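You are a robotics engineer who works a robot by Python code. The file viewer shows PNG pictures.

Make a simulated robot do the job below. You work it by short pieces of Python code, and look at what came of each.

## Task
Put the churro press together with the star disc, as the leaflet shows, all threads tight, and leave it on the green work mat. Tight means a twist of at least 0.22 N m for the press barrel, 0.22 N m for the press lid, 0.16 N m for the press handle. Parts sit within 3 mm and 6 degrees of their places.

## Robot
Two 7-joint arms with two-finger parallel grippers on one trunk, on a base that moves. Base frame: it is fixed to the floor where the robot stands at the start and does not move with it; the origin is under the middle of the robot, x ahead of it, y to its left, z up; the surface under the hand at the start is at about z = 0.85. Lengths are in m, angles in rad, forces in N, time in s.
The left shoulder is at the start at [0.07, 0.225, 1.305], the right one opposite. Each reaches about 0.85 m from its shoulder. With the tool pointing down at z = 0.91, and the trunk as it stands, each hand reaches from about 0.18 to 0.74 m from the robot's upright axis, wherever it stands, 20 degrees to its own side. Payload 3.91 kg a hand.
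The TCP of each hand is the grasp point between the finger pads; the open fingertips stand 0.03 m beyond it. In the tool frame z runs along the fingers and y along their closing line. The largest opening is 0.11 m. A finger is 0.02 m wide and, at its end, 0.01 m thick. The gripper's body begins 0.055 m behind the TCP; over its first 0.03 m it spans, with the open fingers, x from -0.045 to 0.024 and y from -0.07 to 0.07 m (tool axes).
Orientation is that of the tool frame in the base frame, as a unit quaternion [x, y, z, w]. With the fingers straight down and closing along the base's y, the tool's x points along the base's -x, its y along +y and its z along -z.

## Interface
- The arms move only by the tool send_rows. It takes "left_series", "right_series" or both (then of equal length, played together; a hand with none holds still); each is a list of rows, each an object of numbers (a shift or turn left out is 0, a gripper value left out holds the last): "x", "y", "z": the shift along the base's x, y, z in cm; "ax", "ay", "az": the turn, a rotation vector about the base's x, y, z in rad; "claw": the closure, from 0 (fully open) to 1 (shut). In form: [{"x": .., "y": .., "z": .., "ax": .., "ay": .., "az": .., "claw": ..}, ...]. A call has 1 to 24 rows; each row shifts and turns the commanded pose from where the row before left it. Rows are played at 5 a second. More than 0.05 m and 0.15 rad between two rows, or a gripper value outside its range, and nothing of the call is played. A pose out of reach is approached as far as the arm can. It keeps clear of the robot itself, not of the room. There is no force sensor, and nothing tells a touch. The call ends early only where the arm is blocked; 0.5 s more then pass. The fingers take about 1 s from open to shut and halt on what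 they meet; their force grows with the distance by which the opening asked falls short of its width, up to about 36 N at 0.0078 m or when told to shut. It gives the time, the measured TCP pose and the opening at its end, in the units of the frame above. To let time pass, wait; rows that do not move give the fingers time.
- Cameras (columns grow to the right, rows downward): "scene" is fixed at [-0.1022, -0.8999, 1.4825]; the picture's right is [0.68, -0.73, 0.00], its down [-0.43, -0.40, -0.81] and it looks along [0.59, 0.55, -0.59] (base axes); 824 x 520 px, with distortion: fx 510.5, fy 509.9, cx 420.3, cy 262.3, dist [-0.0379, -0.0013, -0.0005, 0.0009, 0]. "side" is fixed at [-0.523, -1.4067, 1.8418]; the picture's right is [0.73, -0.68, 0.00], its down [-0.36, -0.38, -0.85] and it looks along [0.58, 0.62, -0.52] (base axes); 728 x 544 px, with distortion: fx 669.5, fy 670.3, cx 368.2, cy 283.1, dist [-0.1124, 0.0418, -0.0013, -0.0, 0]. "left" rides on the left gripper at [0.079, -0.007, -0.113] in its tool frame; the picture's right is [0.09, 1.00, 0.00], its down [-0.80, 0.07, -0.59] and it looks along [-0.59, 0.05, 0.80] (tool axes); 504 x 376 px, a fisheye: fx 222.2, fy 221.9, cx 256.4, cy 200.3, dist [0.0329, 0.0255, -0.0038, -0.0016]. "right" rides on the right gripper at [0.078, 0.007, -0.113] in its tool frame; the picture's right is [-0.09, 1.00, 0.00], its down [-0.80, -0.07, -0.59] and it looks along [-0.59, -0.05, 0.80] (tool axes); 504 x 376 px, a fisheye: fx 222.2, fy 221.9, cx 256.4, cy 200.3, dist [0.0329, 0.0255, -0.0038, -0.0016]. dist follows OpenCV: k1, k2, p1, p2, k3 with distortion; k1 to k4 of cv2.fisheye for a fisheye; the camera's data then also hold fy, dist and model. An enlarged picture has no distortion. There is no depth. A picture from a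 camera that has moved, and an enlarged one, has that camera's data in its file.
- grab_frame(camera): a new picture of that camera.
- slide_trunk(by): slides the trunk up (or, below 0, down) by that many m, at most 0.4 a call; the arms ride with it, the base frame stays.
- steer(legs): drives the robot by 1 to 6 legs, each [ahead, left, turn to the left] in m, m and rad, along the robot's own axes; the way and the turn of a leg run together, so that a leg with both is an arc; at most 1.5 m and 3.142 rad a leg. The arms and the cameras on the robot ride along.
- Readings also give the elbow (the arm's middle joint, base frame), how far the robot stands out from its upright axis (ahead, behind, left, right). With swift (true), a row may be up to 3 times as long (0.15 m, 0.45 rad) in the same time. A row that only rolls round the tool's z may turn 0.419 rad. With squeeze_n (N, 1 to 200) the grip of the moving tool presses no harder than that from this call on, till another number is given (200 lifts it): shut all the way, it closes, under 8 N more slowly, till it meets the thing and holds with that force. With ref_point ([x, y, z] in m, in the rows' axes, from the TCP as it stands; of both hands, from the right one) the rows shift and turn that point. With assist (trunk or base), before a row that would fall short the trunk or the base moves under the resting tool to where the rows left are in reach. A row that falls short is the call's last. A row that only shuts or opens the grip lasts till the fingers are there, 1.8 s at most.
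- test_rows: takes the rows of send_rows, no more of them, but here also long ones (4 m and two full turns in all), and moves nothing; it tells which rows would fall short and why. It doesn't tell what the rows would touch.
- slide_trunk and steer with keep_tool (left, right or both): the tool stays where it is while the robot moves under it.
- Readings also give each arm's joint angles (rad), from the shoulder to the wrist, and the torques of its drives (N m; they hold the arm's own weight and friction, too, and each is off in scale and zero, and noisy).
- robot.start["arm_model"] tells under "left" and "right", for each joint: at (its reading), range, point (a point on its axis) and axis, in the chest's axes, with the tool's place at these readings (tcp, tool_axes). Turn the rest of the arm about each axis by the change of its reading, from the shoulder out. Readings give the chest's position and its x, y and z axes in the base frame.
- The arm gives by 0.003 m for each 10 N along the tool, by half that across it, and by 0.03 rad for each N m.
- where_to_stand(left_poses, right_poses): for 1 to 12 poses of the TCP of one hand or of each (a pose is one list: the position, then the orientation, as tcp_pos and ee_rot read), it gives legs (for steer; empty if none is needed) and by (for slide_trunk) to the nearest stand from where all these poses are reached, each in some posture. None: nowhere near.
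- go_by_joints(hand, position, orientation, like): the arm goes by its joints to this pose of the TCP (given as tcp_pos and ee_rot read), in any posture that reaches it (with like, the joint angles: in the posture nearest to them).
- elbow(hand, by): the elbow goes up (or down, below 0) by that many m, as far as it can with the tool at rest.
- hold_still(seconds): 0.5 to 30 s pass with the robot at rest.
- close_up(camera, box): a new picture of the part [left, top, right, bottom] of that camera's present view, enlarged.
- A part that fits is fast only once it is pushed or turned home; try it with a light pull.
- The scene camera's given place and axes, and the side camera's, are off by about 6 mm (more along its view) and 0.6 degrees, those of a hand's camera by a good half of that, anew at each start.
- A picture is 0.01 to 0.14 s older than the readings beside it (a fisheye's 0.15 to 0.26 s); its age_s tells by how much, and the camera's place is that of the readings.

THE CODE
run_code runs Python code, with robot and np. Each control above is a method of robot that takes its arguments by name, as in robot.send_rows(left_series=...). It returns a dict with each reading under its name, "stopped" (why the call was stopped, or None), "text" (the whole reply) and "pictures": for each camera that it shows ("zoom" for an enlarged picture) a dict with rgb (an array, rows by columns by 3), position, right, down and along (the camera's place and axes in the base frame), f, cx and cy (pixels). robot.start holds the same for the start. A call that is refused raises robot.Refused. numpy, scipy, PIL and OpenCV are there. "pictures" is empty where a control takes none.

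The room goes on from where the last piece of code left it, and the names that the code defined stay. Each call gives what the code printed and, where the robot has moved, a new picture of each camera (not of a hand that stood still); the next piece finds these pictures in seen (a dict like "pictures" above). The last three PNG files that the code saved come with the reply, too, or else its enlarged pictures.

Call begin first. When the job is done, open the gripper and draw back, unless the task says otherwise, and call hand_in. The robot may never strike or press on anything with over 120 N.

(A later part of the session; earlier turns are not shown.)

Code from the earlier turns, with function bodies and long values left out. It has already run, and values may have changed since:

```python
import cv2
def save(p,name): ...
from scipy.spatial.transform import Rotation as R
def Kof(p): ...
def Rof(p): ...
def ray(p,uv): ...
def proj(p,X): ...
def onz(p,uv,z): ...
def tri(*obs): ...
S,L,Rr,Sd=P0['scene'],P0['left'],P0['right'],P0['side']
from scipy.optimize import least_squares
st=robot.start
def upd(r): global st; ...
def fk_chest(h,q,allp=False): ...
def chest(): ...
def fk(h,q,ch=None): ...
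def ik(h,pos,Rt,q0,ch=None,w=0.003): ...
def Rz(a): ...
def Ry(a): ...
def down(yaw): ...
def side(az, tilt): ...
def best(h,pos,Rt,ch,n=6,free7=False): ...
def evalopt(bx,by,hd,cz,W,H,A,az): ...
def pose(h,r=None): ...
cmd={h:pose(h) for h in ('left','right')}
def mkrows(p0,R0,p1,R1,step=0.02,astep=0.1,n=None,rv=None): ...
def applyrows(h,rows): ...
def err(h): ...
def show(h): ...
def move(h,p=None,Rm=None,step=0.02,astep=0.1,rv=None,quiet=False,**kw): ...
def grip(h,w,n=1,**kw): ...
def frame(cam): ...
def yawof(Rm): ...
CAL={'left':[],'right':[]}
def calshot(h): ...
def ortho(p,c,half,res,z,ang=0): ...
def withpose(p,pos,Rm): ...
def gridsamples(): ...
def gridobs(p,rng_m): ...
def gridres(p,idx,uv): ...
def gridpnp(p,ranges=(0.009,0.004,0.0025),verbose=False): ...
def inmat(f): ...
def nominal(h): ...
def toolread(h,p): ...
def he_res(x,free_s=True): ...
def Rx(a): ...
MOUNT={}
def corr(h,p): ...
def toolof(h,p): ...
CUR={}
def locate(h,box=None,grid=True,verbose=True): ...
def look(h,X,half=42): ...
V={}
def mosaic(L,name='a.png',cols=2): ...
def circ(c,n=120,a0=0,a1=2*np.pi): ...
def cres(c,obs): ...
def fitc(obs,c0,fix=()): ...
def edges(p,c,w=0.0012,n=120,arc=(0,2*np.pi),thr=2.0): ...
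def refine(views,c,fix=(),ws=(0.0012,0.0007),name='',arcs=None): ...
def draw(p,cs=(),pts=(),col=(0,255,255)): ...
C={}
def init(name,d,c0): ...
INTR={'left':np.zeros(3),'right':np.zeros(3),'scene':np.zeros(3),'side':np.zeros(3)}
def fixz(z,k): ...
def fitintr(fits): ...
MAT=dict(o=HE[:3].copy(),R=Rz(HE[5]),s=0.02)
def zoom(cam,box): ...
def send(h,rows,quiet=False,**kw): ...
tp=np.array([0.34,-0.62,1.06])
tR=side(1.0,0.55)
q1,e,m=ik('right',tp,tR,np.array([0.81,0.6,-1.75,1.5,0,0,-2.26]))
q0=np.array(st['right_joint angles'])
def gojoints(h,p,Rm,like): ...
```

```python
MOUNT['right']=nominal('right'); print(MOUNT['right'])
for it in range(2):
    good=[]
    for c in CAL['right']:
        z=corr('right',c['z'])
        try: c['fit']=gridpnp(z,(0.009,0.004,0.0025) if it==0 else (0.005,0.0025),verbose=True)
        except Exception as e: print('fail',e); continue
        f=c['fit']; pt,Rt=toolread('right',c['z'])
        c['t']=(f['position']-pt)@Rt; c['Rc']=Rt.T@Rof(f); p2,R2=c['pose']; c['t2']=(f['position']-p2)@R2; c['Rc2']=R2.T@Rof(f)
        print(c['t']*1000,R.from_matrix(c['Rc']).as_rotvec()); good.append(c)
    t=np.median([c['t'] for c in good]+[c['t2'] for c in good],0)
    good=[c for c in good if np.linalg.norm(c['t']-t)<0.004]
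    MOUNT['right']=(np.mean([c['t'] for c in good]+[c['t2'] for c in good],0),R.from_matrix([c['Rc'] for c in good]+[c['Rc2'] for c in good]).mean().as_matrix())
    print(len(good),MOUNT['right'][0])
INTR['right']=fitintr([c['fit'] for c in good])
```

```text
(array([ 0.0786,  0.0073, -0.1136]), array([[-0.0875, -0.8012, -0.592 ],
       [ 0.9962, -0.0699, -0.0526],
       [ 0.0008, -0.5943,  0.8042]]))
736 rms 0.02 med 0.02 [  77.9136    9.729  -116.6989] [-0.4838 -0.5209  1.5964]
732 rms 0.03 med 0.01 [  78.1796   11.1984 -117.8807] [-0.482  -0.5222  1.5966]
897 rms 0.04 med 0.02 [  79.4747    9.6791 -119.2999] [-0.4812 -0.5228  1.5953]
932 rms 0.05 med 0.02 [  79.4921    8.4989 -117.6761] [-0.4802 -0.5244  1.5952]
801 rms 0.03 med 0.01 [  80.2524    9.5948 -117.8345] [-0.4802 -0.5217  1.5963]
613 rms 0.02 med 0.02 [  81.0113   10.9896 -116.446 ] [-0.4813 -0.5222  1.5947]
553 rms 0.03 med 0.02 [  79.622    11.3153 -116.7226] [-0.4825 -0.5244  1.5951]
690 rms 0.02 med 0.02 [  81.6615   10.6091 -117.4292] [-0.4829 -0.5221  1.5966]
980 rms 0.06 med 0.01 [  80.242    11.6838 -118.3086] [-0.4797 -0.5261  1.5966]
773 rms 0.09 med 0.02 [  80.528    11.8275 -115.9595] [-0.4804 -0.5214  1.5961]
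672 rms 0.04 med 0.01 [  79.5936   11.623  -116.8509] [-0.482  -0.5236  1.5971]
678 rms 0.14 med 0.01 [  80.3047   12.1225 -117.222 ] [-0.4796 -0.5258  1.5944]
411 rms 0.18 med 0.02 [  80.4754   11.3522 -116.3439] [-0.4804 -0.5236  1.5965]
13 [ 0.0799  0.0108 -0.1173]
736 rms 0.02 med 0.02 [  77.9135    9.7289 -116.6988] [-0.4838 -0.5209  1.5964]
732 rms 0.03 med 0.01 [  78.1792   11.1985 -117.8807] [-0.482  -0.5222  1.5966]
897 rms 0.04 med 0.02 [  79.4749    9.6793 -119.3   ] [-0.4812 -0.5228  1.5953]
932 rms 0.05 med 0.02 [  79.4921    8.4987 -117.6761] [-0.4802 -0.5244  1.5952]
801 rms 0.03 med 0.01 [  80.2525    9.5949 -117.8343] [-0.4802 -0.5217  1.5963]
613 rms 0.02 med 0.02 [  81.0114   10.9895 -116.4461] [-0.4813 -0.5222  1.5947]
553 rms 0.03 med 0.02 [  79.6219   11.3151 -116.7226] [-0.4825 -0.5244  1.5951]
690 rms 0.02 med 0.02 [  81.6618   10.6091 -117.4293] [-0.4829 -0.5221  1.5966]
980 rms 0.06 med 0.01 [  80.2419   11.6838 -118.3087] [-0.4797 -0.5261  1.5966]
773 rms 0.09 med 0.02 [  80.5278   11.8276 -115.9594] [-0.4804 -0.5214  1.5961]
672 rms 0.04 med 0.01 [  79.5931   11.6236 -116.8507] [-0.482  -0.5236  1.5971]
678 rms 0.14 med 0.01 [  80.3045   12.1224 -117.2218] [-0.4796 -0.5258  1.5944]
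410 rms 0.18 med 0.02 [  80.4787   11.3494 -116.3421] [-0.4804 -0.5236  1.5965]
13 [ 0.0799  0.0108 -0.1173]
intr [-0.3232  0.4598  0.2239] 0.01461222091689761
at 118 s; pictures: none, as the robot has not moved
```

```python
for c in CAL['right']: c['fit']=gridpnp(fixz(corr('right',c['z']),INTR['right']),(0.004,0.0025))
def rr(x):
    out=[]
    for c in CAL['right']:
        f=c['fit']; Rt=Rof(f)@R.from_rotvec(x[3:6]).as_matrix().T; pt=f['position']-Rt@x[:3]+x[6:9]
        for (p,Rp) in (c['pose'],toolread('right',c['z'])): out.append(np.r_[(pt-p)/0.0006,R.from_matrix(Rt@Rp.T).as_rotvec()/0.0013])
    return np.array(out)
s=least_squares(lambda x:np.r_[rr(x).ravel(),x[6:9]/0.0005],np.r_[MOUNT['right'][0],R.from_matrix(MOUNT['right'][1]).as_rotvec(),0,0,0],x_scale=0.001); print(s.x,rr(s.x).std(0))
MOUNT['right']=(s.x[:3],R.from_rotvec(s.x[3:6]).as_matrix())
move('left',(0.40,-0.25,0.96),down(-0.1))
locate('left');locate('right')
V['btopR']=look('right',(0.53,0.025,1.0)); V['bbotR']=look('right',(0.53,0.025,0.87)); V['tipR']=look('right',(0.6,0,1.07)); V['ringR']=look('right',(0.54,-0.229,0.865)); V['gripR']=look('right',(0.40,-0.25,1.02),70);V['discR']=look('right',(0.44,-0.1,0.865))
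V['rawR']=CUR['right']['raw']
mosaic([V[k] for k in ('btopR','bbotR','tipR','ringR','gripR','discR')],cols=3)
```

```text
[ 0.0797  0.0107 -0.1171 -0.4815 -0.5231  1.5958 -0.0005 -0.0001 -0.0003] [1.4818 1.0942 1.0015 0.9297 1.1135 0.7707]
left t=120.8 pos [ 0.4004 -0.2483  0.9612] w 0.11 err mm [0.4 1.7 1.2] mrad [-6. -2. -0.] q [ 1.4   1.1  -1.85  1.96 -1.19 -0.24  2.55] tau [15.47  1.26  9.33  1.97 -0.11  0.1  -0.02]
left grid n 799 tool [ 0.4    -0.2486  0.9608] vs cmd mm [-0.   1.4  0.8] mrad [-6.3 -1.6  0.1] vs read [-0.  -0.2 -0.4]
right grid n 280 tool [ 0.3891 -0.5203  0.9704] vs cmd mm [-0.9 -0.3  0.4] mrad [ 0.2  5.9 -2.3] vs read [0.2 0.5 0.7]
at 122 s; pictures: scene, left, side, a.png
```

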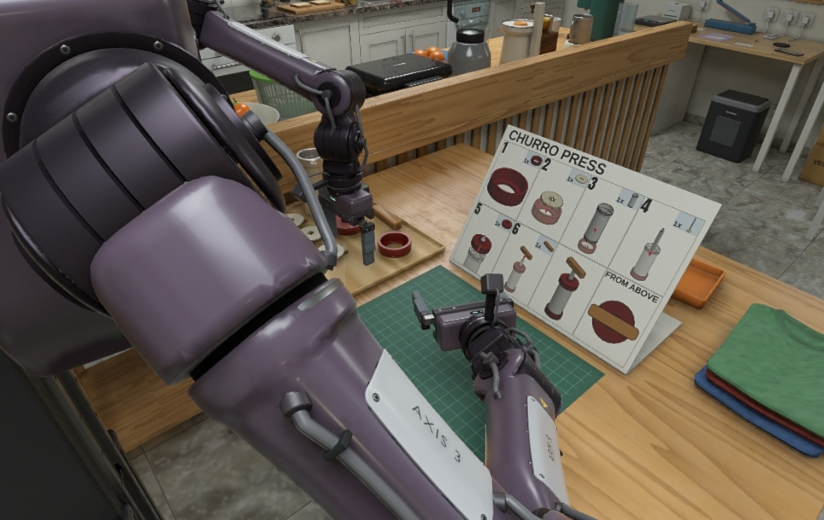

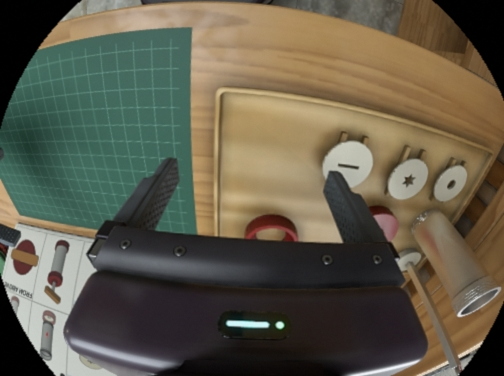

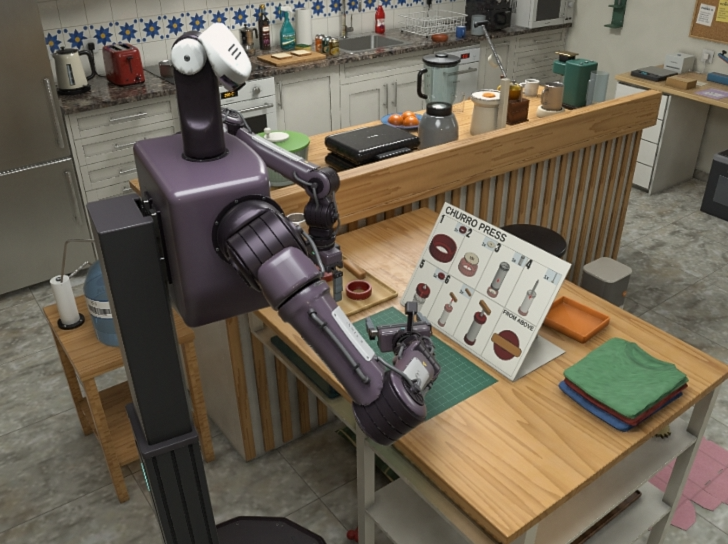

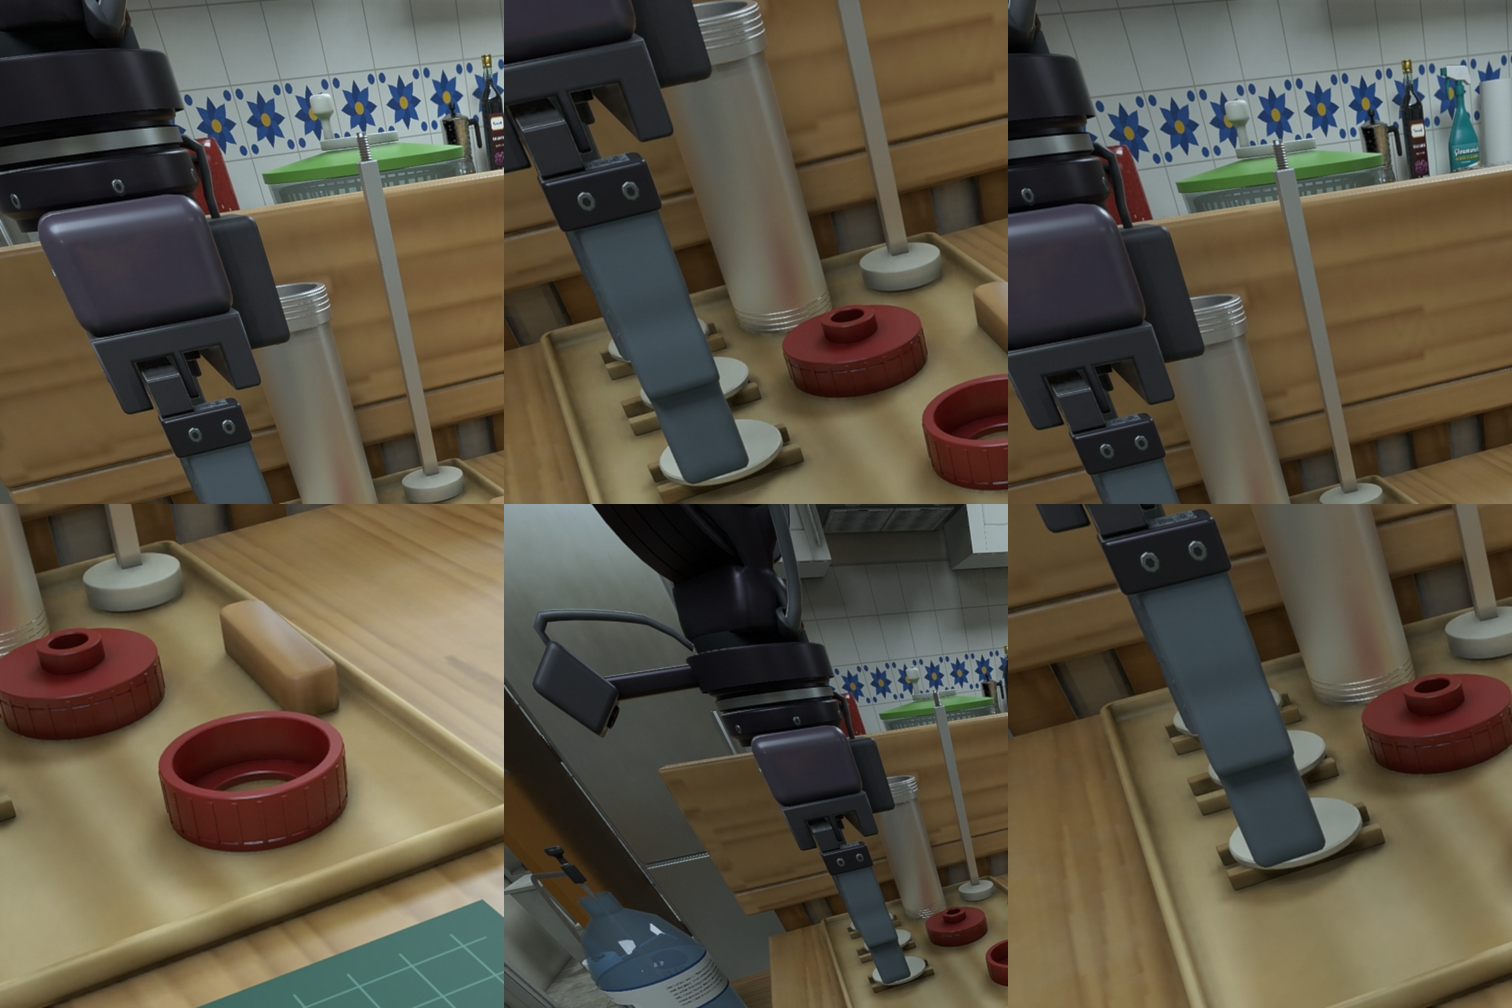

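```python
def plane(p,o,eu,ev,ur,vr,res,tick=0.01,lab=True):
    u=np.arange(ur[0],ur[1],res); v=np.arange(vr[1],vr[0],-res); U,Vv=np.meshgrid(u,v)
    X=np.array(o)+U[...,None]*np.array(eu)+Vv[...,None]*np.array(ev)
    uv=proj(p,X.reshape(-1,3)).astype(np.float32).reshape(len(v),len(u),2)
    im=np.ascontiguousarray(cv2.remap(p['rgb'],uv[...,0],uv[...,1],cv2.INTER_CUBIC)); ov=im.copy()
    for t in np.arange(np.ceil(ur[0]/tick),ur[1]/tick)*tick:
        x=int(round((t-ur[0])/res)); cv2.line(ov,(x,0),(x,len(v)),(0,255,255),1)
        if lab: cv2.putText(im,'%d'%round(t*1000),(x+2,10),0,0.35,(255,255,0),1)
    for t in np.arange(np.ceil(vr[0]/tick),vr[1]/tick)*tick:
        y=int(round((vr[1]-t)/res)); cv2.line(ov,(0,y),(len(u),y),(0,255,255),1)
        if lab: cv2.putText(im,'%d'%round(t*1000),(0,y-2),0,0.35,(255,255,0),1)
    return cv2.addWeighted(im,0.8,ov,0.2,0)
def vplane(p,xy,ur,zr,res,tick=0.01):
    d=np.r_[np.array(xy)[:2]-p['position'][:2],0]; d/=np.linalg.norm(d); eu=np.cross(d,[0,0,1.])
    return plane(p,(xy[0],xy[1],0),eu,(0,0,1.),ur,zr,res,tick)
def hcat(L,name='a.png'):
    H=max(x.shape[0] for x in L); save(np.hstack([np.pad(x,((0,H-x.shape[0]),(0,4),(0,0))) for x in L]),name)
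pt,Rt=CUR['left']['p'],CUR['left']['R']
print((V['gripR']['position']-pt)@Rt)
hcat([plane(V['gripR'],pt,-Rt[:,0],-Rt[:,2],(-0.13,0.07),(-0.04,0.2),0.0003),plane(V['gripR'],pt-0.068*Rt[:,1],-Rt[:,0],-Rt[:,2],(-0.06,0.07),(-0.04,0.2),0.0003)])
print('tip',tri((V['btopR'],(361,134)),(S,(339,115.5))))
# barrel top
c=fitc([(V['btop2'],np.array([(109,295),(170,340),(387,185),(335,146),(230,172),(300,290)],float))],(0.53,0.025,1.0,0.032),fix=()); print(c)
C['btop']=refine([V['btop2']],c,name='btop')
hcat([vplane(V['btopR'],(0.597,0.002),(-0.035,0.035),(0.84,1.1),0.0003),vplane(V['bbotR'],(0.528,0.026),(-0.045,0.045),(0.83,1.02),0.0003),vplane(V['ringR'],C['ring_out'],(-0.045,0.045),(0.83,0.9),0.00015,0.005)],'b.png')
```

```text
[ 0.0185 -0.365  -0.109 ]
tip (array([0.6047, 0.0069, 1.0728]), array([0.0018, 0.0018]))
[ 0.4198 -0.132   1.1315  0.    ]
btop [ 0.4198 -0.132   1.1315  0.    ] D=0.00 [(115, 0.0)]
at 122 s; pictures: a.png, b.png
```

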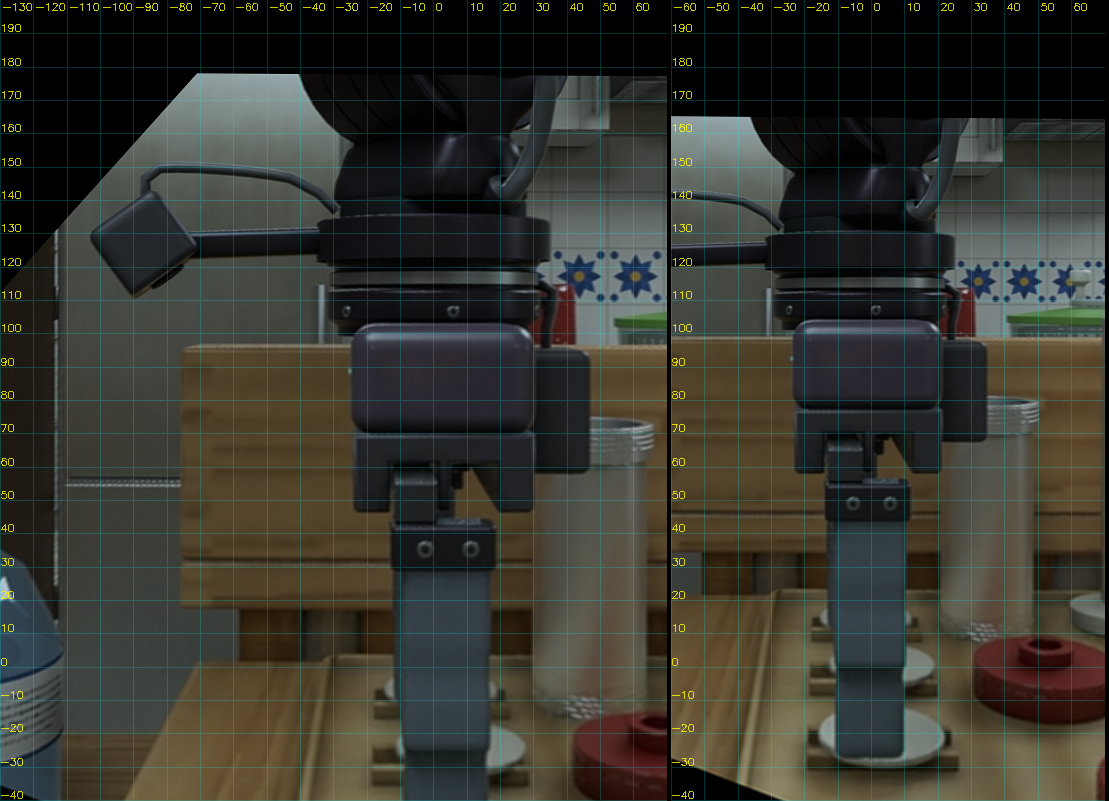

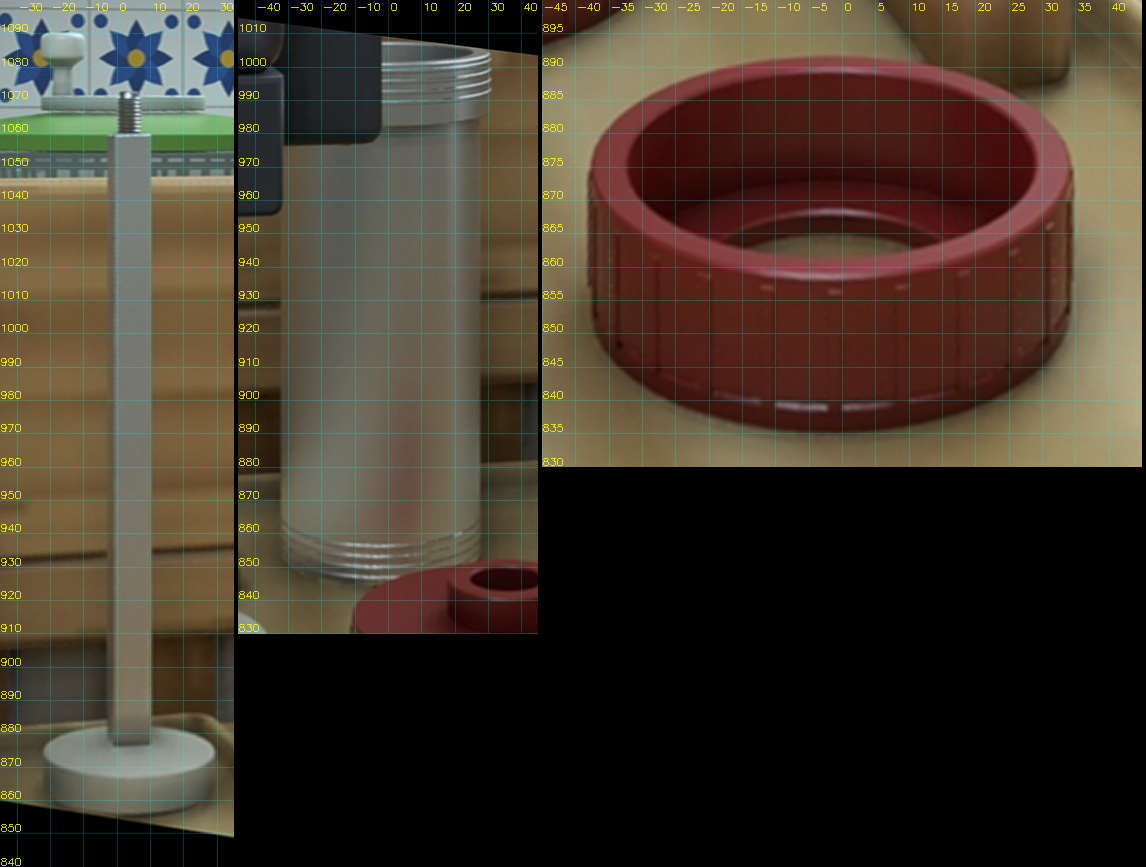

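```python
c=fitc([(V['btop2'],np.array([(109,295),(170,340),(387,185),(335,146),(230,172),(300,290)],float)),(V['btopR'],np.array([(300,282),(327,289)],float))],(0.53,0.025,1.003,0.032)); print(c)
C['btop']=refine([V['btop2']],c,name='btop',fix=(2,))
c=fitc([(V['btop2'],np.array([(128,295),(175,333),(363,195),(320,165),(230,192),(290,279)],float))],np.r_[C['btop'][:3],0.027],fix=(2,)); C['bin']=refine([V['btop2']],c,name='bin',fix=(2,))
c=fitc([(V['pl3'],np.array([(156,280),(230,227),(321,300),(265,351)],float)),(V['bbotR'],np.array([(357,261),(440,253),(400,270)],float)),(V['bbot2'],np.array([(88,490),(160,431),(251,472)],float))],(0.6,0.005,0.87,0.026)); print(c)
C['pl']=refine([V['pl3'],V['bbotR'],V['bbot2']],c,name='piston')
locate('left')
V['pl4']=look('left',C['pl'][:3]); V['b4']=look('left',(0.53,0.025,0.87))
mosaic([draw(V['btop2'],[C['btop'],C['bin']]),draw(V['pl3'],[C['pl']]),draw(V['bbotR'],[C['pl'],np.r_[C['btop'][:2],0.853,0.03]]),draw(V['bbot2'],[C['pl'],np.r_[C['btop'][:2],0.853,0.03]]),draw(V['ringR'],[C['pl'],C['ring_out'],C['lid_out']]),draw(V['btopR'],[C['btop']],[np.r_[C['pl'][:2],1.073]])],cols=3)
# wall: top near edge from the right camera and the scene camera
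def lineplane(p,uv):
    d=ray(p,uv); n=np.cross(d[0],d[1]); return n/np.linalg.norm(n),p['position']
n1,o1=lineplane(V['gripR'],[(158,266),(500,206)]); n2,o2=lineplane(S,[(186,155),(688,26)]); n3,o3=lineplane(L,[(322,187),(372,30)])
for x in (0.35,0.5,0.65):
    A=np.array([n1[1:],n2[1:]]); b=np.array([n1@o1-n1[0]*x,n2@o2-n2[0]*x]); print(x,np.linalg.solve(A,b))
save(ortho(L,(0.52,0.06),0.18,0.0005,1.047),'b.png')
```

```text
[0.5289 0.0269 1.0024 0.0321]
btop [0.5281 0.0278 1.0024 0.0328] D=65.66 [(49, 0.17)]
bin [0.5282 0.0288 1.0024 0.0282] D=56.39 [(101, 0.12)]
[0.6103 0.0213 0.8682 0.0267]
piston [0.6106 0.0216 0.868  0.0266] D=53.12 [(111, 0.05), (45, 0.33), (14, 0.29)]
left grid n 803 tool [ 0.4    -0.2486  0.9608] vs cmd mm [0.  1.4 0.8] mrad [-6.4 -1.6 -0. ] vs read [ 0.1 -0.2 -0.3]
0.35 [0.1334 1.0398]
0.5 [0.1063 1.0423]
0.65 [0.0792 1.0448]
at 122 s; pictures: scene, side, a.png, b.png
```

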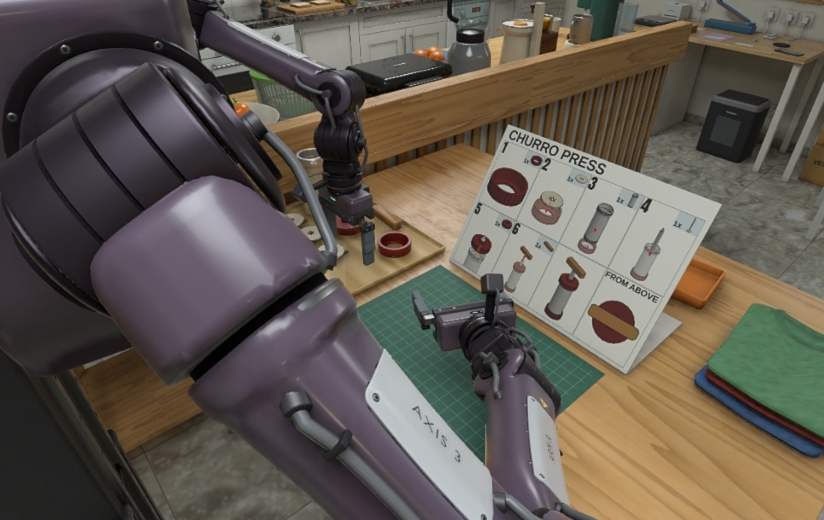

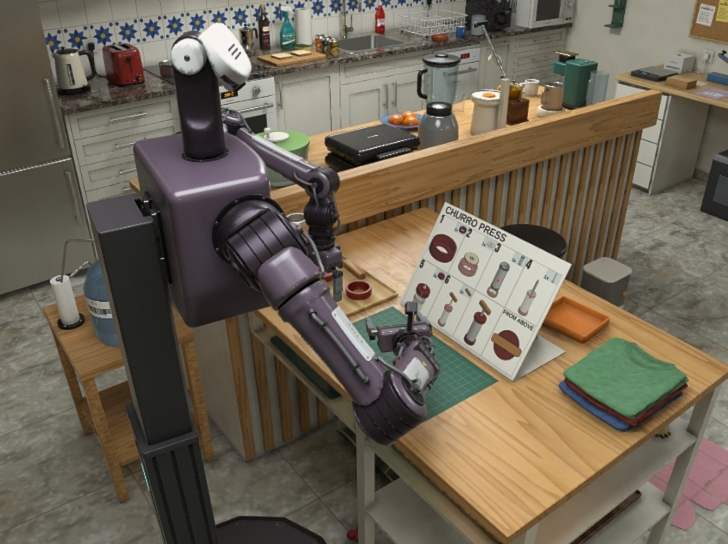

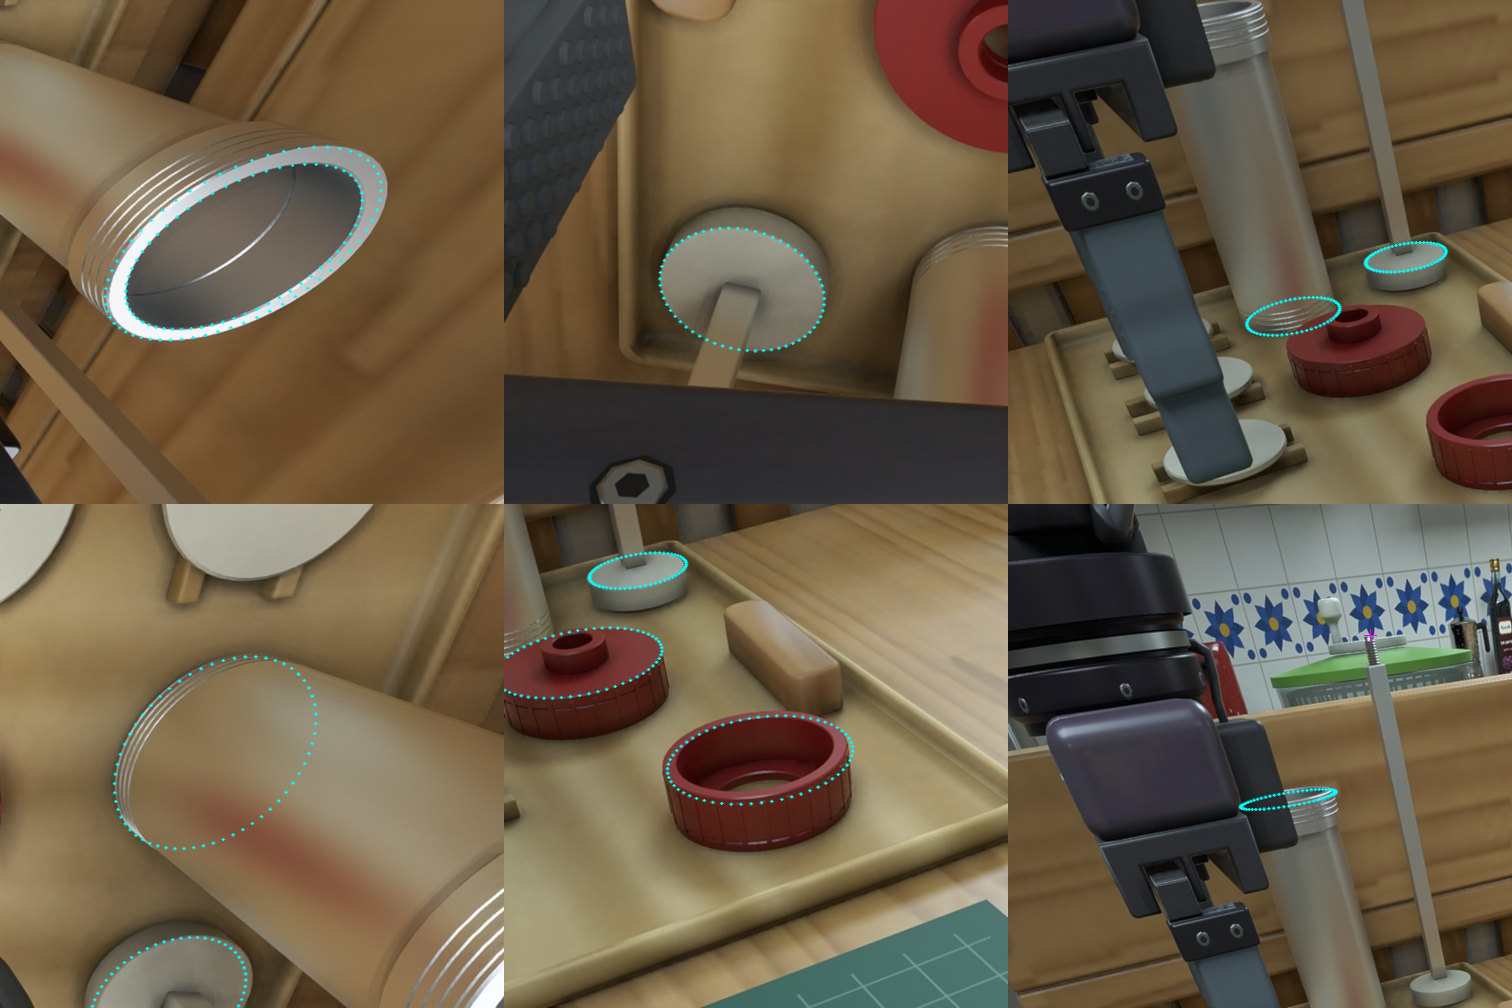

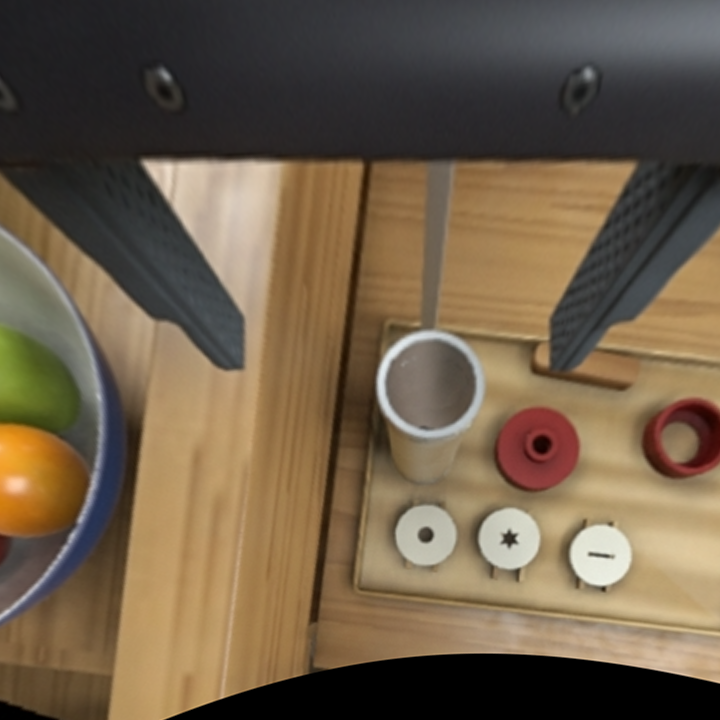

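```python
for k in V:
    if 'dist' not in V[k] and 'f0' not in V[k]: V[k]=fixz(V[k],INTR['left'])
A=np.array([0.42,-0.42]); ZM=MAT['o'][2]
move('right',(0.36,-0.58,0.95),side(1.2,0.2))
move('left',(0.5395,-0.2287,0.96),down(-0.4)); grip('left',0.095)
move('left',(0.5395,-0.2287,0.925),down(-0.4)); locate('left'); locate('right')
V['ring4']=look('left',C['ring_in'][:3],55); V['ringR2']=look('right',C['ring_in'][:3])
for k in ('ring_in','ring_out'):
    c=C[k].copy(); c[2]=0.876; c=refine([V['ring4']],c,fix=(2,),ws=(0.002,0.001),name=k+' single'); C[k]=refine([V['ring4'],V['ringR2'],V['ringR'],V['ring1']],c,name=k)
mosaic([draw(V['ring4'],[C['ring_in'],C['ring_out']]),draw(V['ringR2'],[C['ring_in'],C['ring_out'],np.r_[C['ring_out'][:2],0.853,C['ring_out'][3]]])])
```

```text
right t=124.3 pos [ 0.3584 -0.5788  0.9481] w 0.1103 err mm [-1.6  1.2 -1.9] mrad [ 5.  2. -2.] q [ 0.54  0.87 -1.25  1.53 -0.33  0.68 -2.61] tau [10.84  4.82  6.07  5.31  0.97  0.8  -0.04]
left t=126.5 pos [ 0.5393 -0.2277  0.9592] w 0.11 err mm [-0.2  1.  -0.8] mrad [-7.  6. -5.] q [ 1.46  0.88 -1.87  1.4  -1.18  0.    1.95] tau [22.16  1.99  9.77  0.27  0.07  0.1  -0.03]
left t=127.3 pos [ 0.5399 -0.2278  0.9586] w 0.095 err mm [ 0.4  0.9 -1.4] mrad [-7.  6. -5.] q [ 1.46  0.88 -1.87  1.39 -1.18  0.    1.95] tau [21.82  1.98  9.84 -0.13  0.    0.16 -0.06]
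left t=128.2 pos [ 0.5403 -0.2283  0.9237] w 0.095 err mm [ 0.8  0.4 -1.3] mrad [-5.  7. -5.] q [ 1.41  0.83 -1.91  1.32 -1.1   0.01  1.93] tau [22.11  2.36  9.78  0.02  0.05  0.07 -0.01]
left grid n 591 tool [ 0.5403 -0.228   0.9243] vs cmd mm [ 0.8  0.7 -0.7] mrad [-5.   4.9 -3.4] vs read [-0.5 -0.   0.2]
right grid n 523 tool [ 0.3574 -0.5794  0.9494] vs cmd mm [-2.6  0.6 -0.6] mrad [3.4 4.  1. ] vs read [-0.  -0.1  1.1]
ring_in single [ 0.5379 -0.2279  0.876   0.0306] D=61.21 [(120, 0.06)]
ring_in [ 0.5382 -0.2278  0.8762  0.0306] D=61.20 [(117, 0.32), (90, 0.2), (106, 0.16), (119, 0.07)]
ring_out single [ 0.5379 -0.2279  0.876   0.0359] D=71.89 [(120, 0.05)]
ring_out [ 0.5381 -0.2278  0.8763  0.0359] D=71.79 [(119, 0.26), (92, 0.23), (91, 0.2), (98, 0.15)]
at 129 s; pictures: scene, right, left, side, a.png
```

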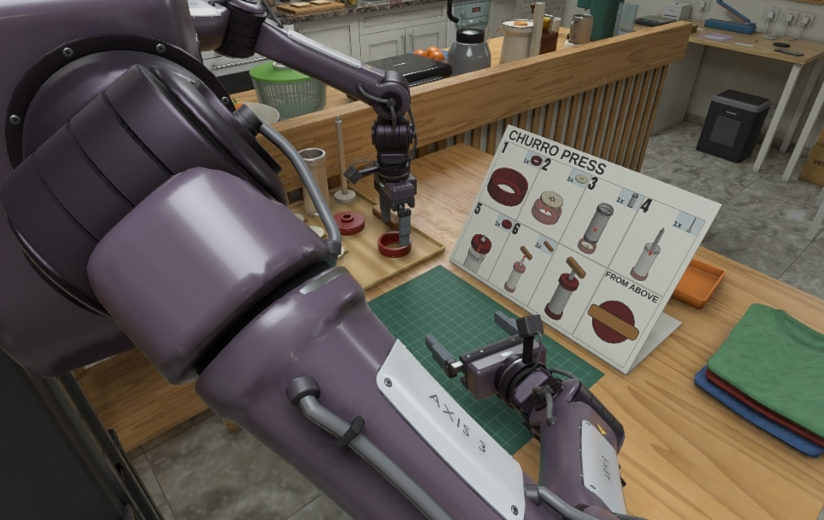

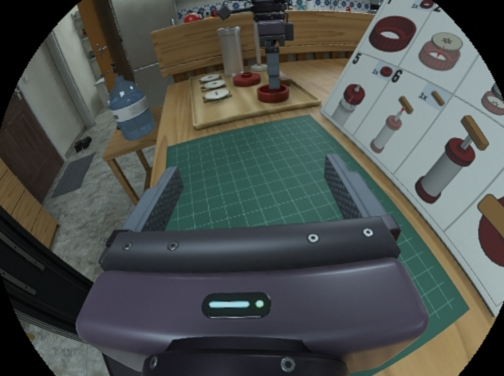

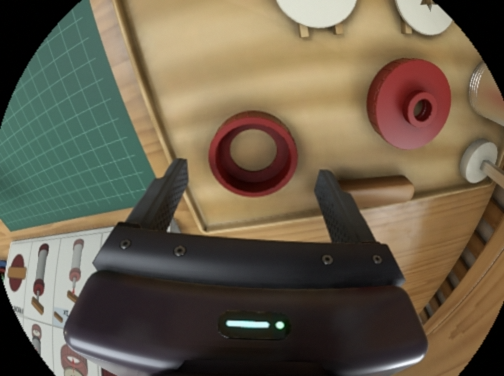

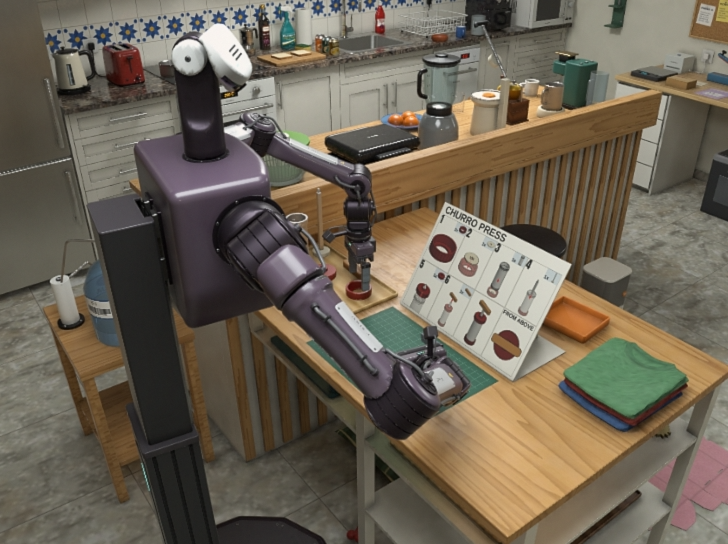

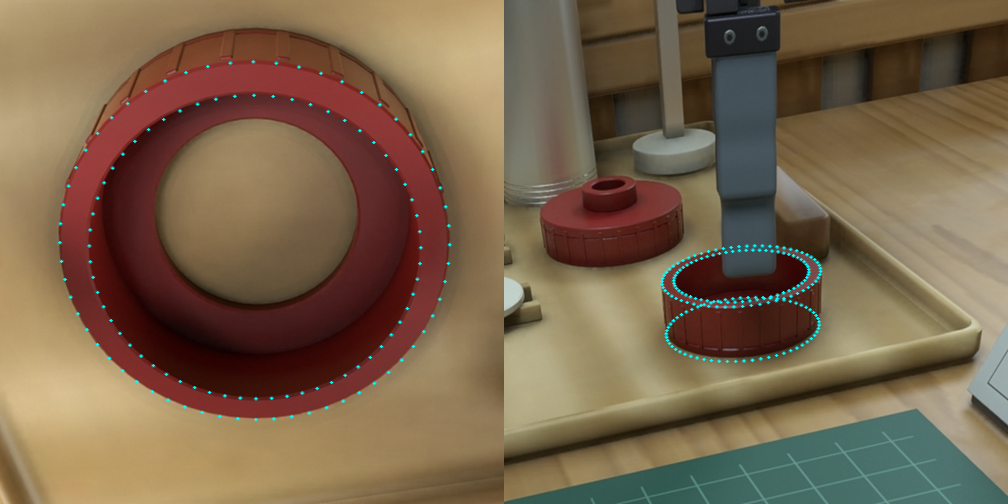

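```python
def goto(h,p,Rm=None,tol=0.0005,rtol=0.004,n=3,grid=True,step=0.02,**kw):
    """bring the measured tool pose to (p,Rm), using the present offset between command and truth"""
    p=np.array(p,float); Rm=TGT[h][1] if Rm is None else Rm; TGT[h]=(p,Rm)
    for i in range(n):
        dp,dR=OFF[h]
        move(h,p-dp,dR.T@Rm,step=step,quiet=True,**kw); c=locate(h,grid=grid,verbose=False)
        OFF[h]=(c['p']-cmd[h][0],c['R']@cmd[h][1].T)
        e=c['p']-p; er=R.from_matrix(c['R']@Rm.T).as_rotvec()
        print(h,'at',c['p'],'err mm',np.round(e*1000,1),'mrad',np.round(er*1000,1),'w',st[h+'_width'])
        if np.abs(e).max()<tol and np.abs(er).max()<rtol: break
OFF={h:(CUR[h]['p']-cmd[h][0],CUR[h]['R']@cmd[h][1].T) for h in cmd}; TGT={h:cmd[h] for h in cmd}
grip('left',0.088)
goto('left',(0.538,-0.2279,0.889),down(-0.4),tol=0.0007,step=0.01)
grip('left',0,n=2,squeeze_n=15)
locate('left'); a=look('left',(0.538,-0.228,0.87),60); b=look('right',(0.538,-0.228,0.87))
move('left',cmd['left'][0]+[0,0,0.05],step=0.01)
mosaic([a,b])
```

```text
left t=129.9 pos [ 0.5403 -0.2286  0.9239] w 0.0883 err mm [ 0.8  0.1 -1.1] mrad [-5.  7. -5.] q [ 1.41  0.83 -1.91  1.32 -1.1   0.01  1.93] tau [22.2   1.46  9.27 -0.13 -0.02  0.17 -0.04]
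left at [ 0.5382 -0.227   0.8896] err mm [0.2 0.9 0.6] mrad [ 0.5 -0.3 -2.9] w 0.0883
left at [ 0.538  -0.2283  0.8895] err mm [-0.  -0.4  0.5] mrad [0.7 1.2 6.4] w 0.0883
left at [ 0.5381 -0.2279  0.8882] err mm [ 0.1  0.  -0.8] mrad [-6.2 -4.1 -3.2] w 0.0883
left t=135.3 pos [ 0.5392 -0.228   0.8878] w 0.0713 err mm [ 2.2  1.2 -0.7] mrad [-7.  2. -1.] q [ 1.33  0.79 -1.91  1.25 -1.03 -0.01  1.91] tau [22.36  2.37  8.65  0.01 -0.16  0.2  -0.04]
left grid n 427 tool [ 0.5381 -0.2282  0.8886] vs cmd mm [1.  0.9 0.1] mrad [-4.9  2.4 -2.5] vs read [-0.8 -0.4  0.5]
left t=137.8 pos [ 0.5393 -0.228   0.938 ] w 0.0478 err mm [ 2.3  1.2 -0.5] mrad [-6.  4. -1.] q [ 1.42  0.85 -1.89  1.36 -1.12 -0.01  1.94] tau [21.98  1.41  9.48 -0.41 -0.18  0.24 -0.04]
at 138 s; pictures: scene, left, side, a.png
```

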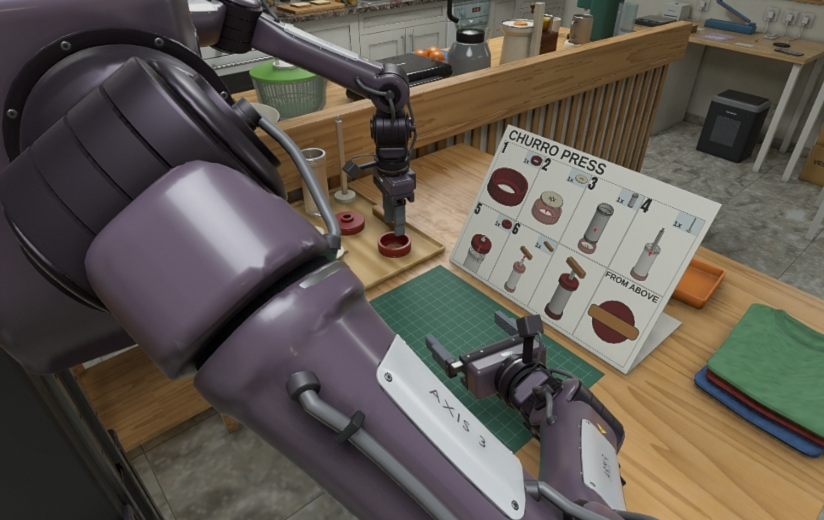

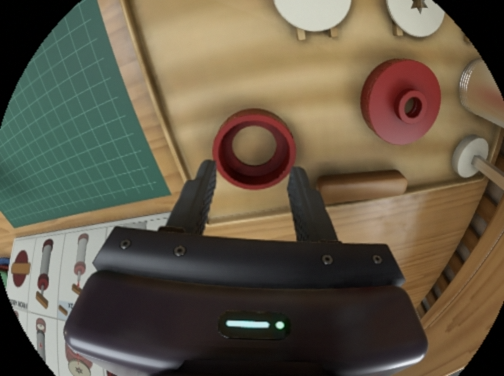

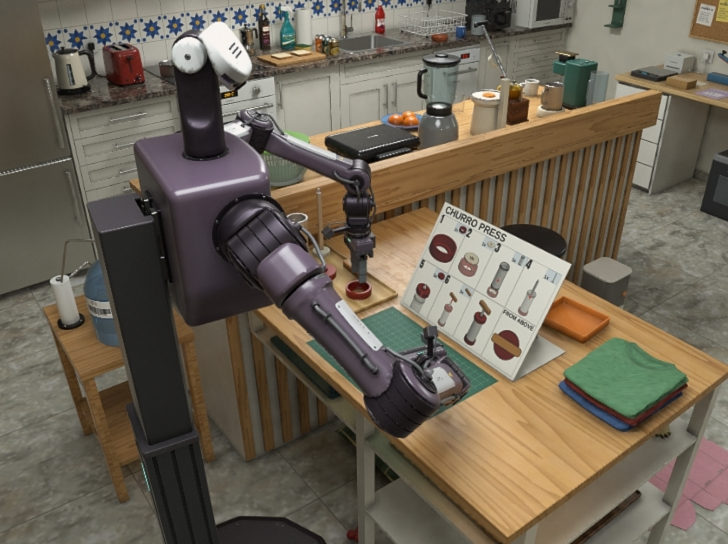

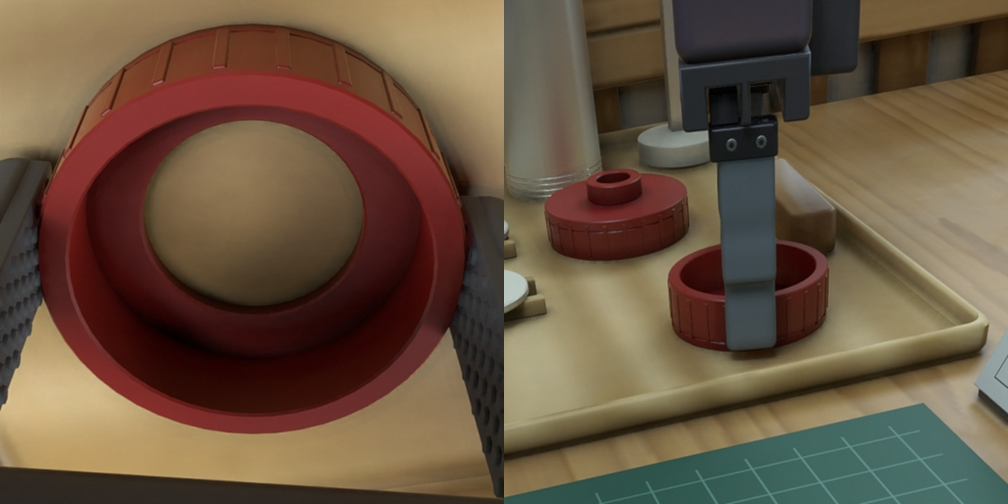

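```python
print(st['text'])
locate('left'); print(st['left_width']); locate('right')
a=look('left',(0.538,-0.228,0.87),55); b=look('right',(0.538,-0.228,0.88))
for k in ('ring_in','ring_out'): refine([a],C[k],fix=(2,),ws=(0.002,0.001),name=k+' single')
print(st['left_width'])
mosaic([a,b])
```

```text
clock: 137.8
left_tcp_pos: [0.5393, -0.228, 0.938]
left_ee_rot: [0.199, 0.98, -0.001, 0.001]
left_width: 0.0478
left_joint angles: [1.419, 0.852, -1.888, 1.356, -1.124, -0.01, 1.941]
left_joint torques: [21.98, 1.41, 9.48, -0.41, -0.18, 0.24, -0.04]
left_elbow: [0.3343, -0.0611, 1.3248]
right_tcp_pos: [0.3581, -0.5788, 0.9484]
right_ee_rot: [0.639, 0.436, 0.522, -0.36]
right_width: 0.1103
right_joint angles: [0.538, 0.866, -1.257, 1.527, -0.328, 0.679, -2.611]
right_joint torques: [10.99, 4.64, 5.99, 5.07, 0.88, 0.9, -0.09]
right_elbow: [0.0239, -0.8871, 1.189]
left joints allow a turn about the tool's z of: [5.236, -1.222]
trunk travel left (down, up): [-0.857, 0.083]
robot x, y, heading: [-0.0452, -0.4158, -0.253]
stands out: [0.568, 0.265, 0.511, 0.516]
chest position: [-0.0364, -0.4162, 1.3651]
chest axes: [[0.9683, -0.2497, -0.0039], [0.2497, 0.9683, -0.0002], [0.0039, -0.0007, 1.0]]
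left grid n 654 tool [ 0.5386 -0.2277  0.9377] vs cmd mm [ 1.6  1.5 -0.8] mrad [-5.4  4.4 -2.4] vs read [ 0.1 -1.  -0.5]
0.0002
right grid n 524 tool [ 0.3575 -0.5794  0.9494] vs cmd mm [-2.5  0.6 -0.6] mrad [3.5 4.  1. ] vs read [ 0.1 -0.1  1.1]
ring_in single [ 0.5379 -0.2277  0.8762  0.0305] D=61.10 [(102, 0.08)]
ring_out single [ 0.5378 -0.2278  0.8763  0.0358] D=71.64 [(99, 0.08)]
0.0002
at 141 s; pictures: scene, left, side, a.png
```

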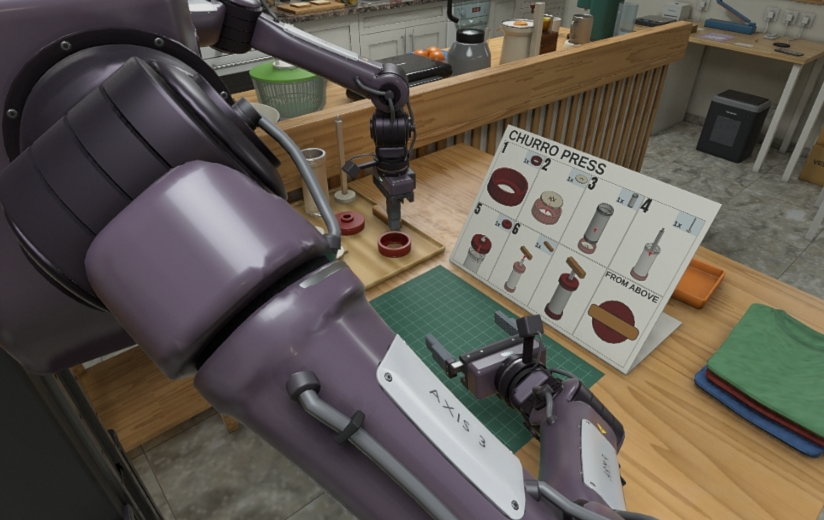

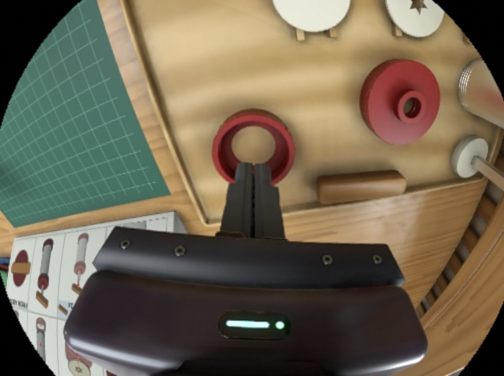

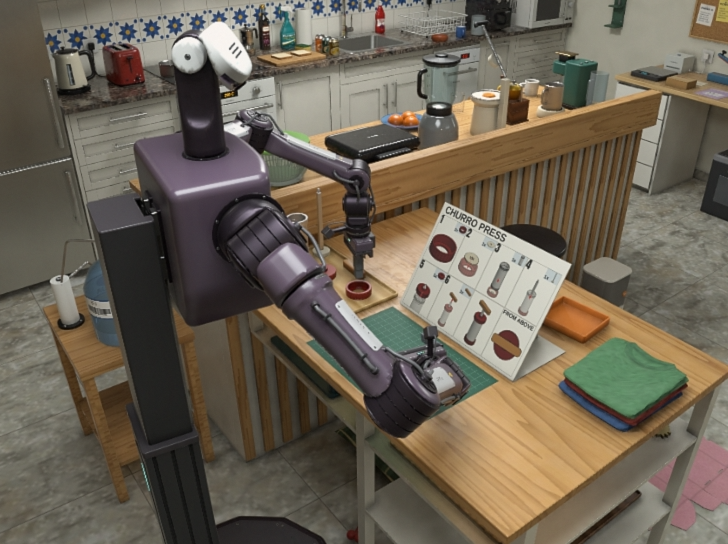

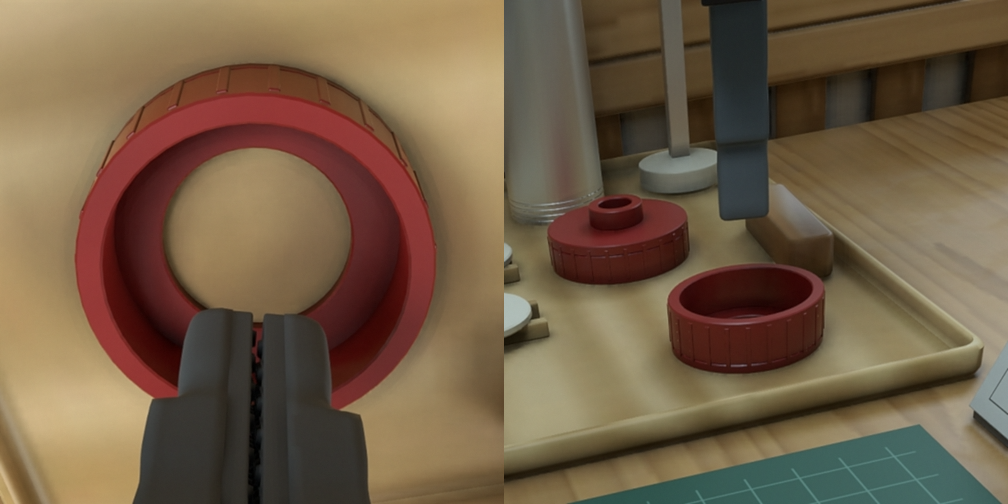

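```python
grip('left',0.088)
goto('left',(0.538,-0.2279,0.887),down(-0.4),n=1,step=0.01)
grip('left',0,n=4,squeeze_n=25)
ims=[]
for dz in (0,0.003,0.004):
    if dz: move('left',cmd['left'][0]+[0,0,dz],step=0.002)
    locate('left'); print(st['left_width'],st['left_joint torques']); ims.append(look('right',(0.538,-0.228,0.88)))
mosaic(ims,cols=3)
```

```text
left t=142.4 pos [ 0.5382 -0.2273  0.9382] w 0.0877 err mm [ 1.2  1.9 -0.3] mrad [-9.  1. -1.] q [ 1.42  0.86 -1.88  1.36 -1.12 -0.02  1.94] tau [22.07  1.38  9.57  0.04 -0.06  0.1  -0.03]
left at [ 0.5382 -0.2279  0.8875] err mm [ 0.2 -0.   0.5] mrad [ 3.2  2.2 -1.7] w 0.0877
left t=146.5 pos [ 0.5387 -0.2284  0.8874] w 0.0706 err mm [1.8 0.8 0.1] mrad [-2. -2.  0.] q [ 1.31  0.78 -1.89  1.24 -1.03 -0.03  1.9 ] tau [21.43  2.28  7.65  0.19 -0.17  0.25 -0.01]
left grid n 401 tool [ 0.5383 -0.228   0.888 ] vs cmd mm [1.4 1.2 0.7] mrad [-3.8 -3.  -2.4] vs read [-0.3  0.2  0.3]
0.0706 [20.56, 3.06, 7.72, 0.24, -0.1, 0.24, -0.03]
left t=147.8 pos [ 0.538  -0.2281  0.8886] w 0.0706 err mm [ 1.1  1.1 -1.7] mrad [-7. -5.  0.] q [ 1.31  0.79 -1.89  1.25 -1.03 -0.03  1.91] tau [23.04  3.43  9.03 -0.01 -0.14  0.12  0.01]
left grid n 418 tool [ 0.5371 -0.2278  0.8896] vs cmd mm [ 0.2  1.3 -0.7] mrad [-6.5 -3.6 -1.8] vs read [-0.2 -0.2  0.2]
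0.0706 [22.46, 2.67, 8.99, -0.16, -0.01, 0.12, -0.04]
left t=149.1 pos [ 0.5385 -0.229   0.8939] w 0.0706 err mm [ 1.6  0.2 -0.4] mrad [-7. -5.  0.] q [ 1.32  0.8  -1.88  1.26 -1.04 -0.03  1.91] tau [22.87  3.54  9.    0.19 -0.13  0.15  0.  ]
left grid n 448 tool [ 0.5378 -0.2288  0.8938] vs cmd mm [ 0.8  0.4 -0.5] mrad [-6.6 -3.9 -1.9] vs read [-0.2  0.   0.3]
0.0706 [22.02, 2.99, 8.89, 0.14, -0.03, 0.16, -0.02]
at 150 s; pictures: scene, left, side, a.png
```

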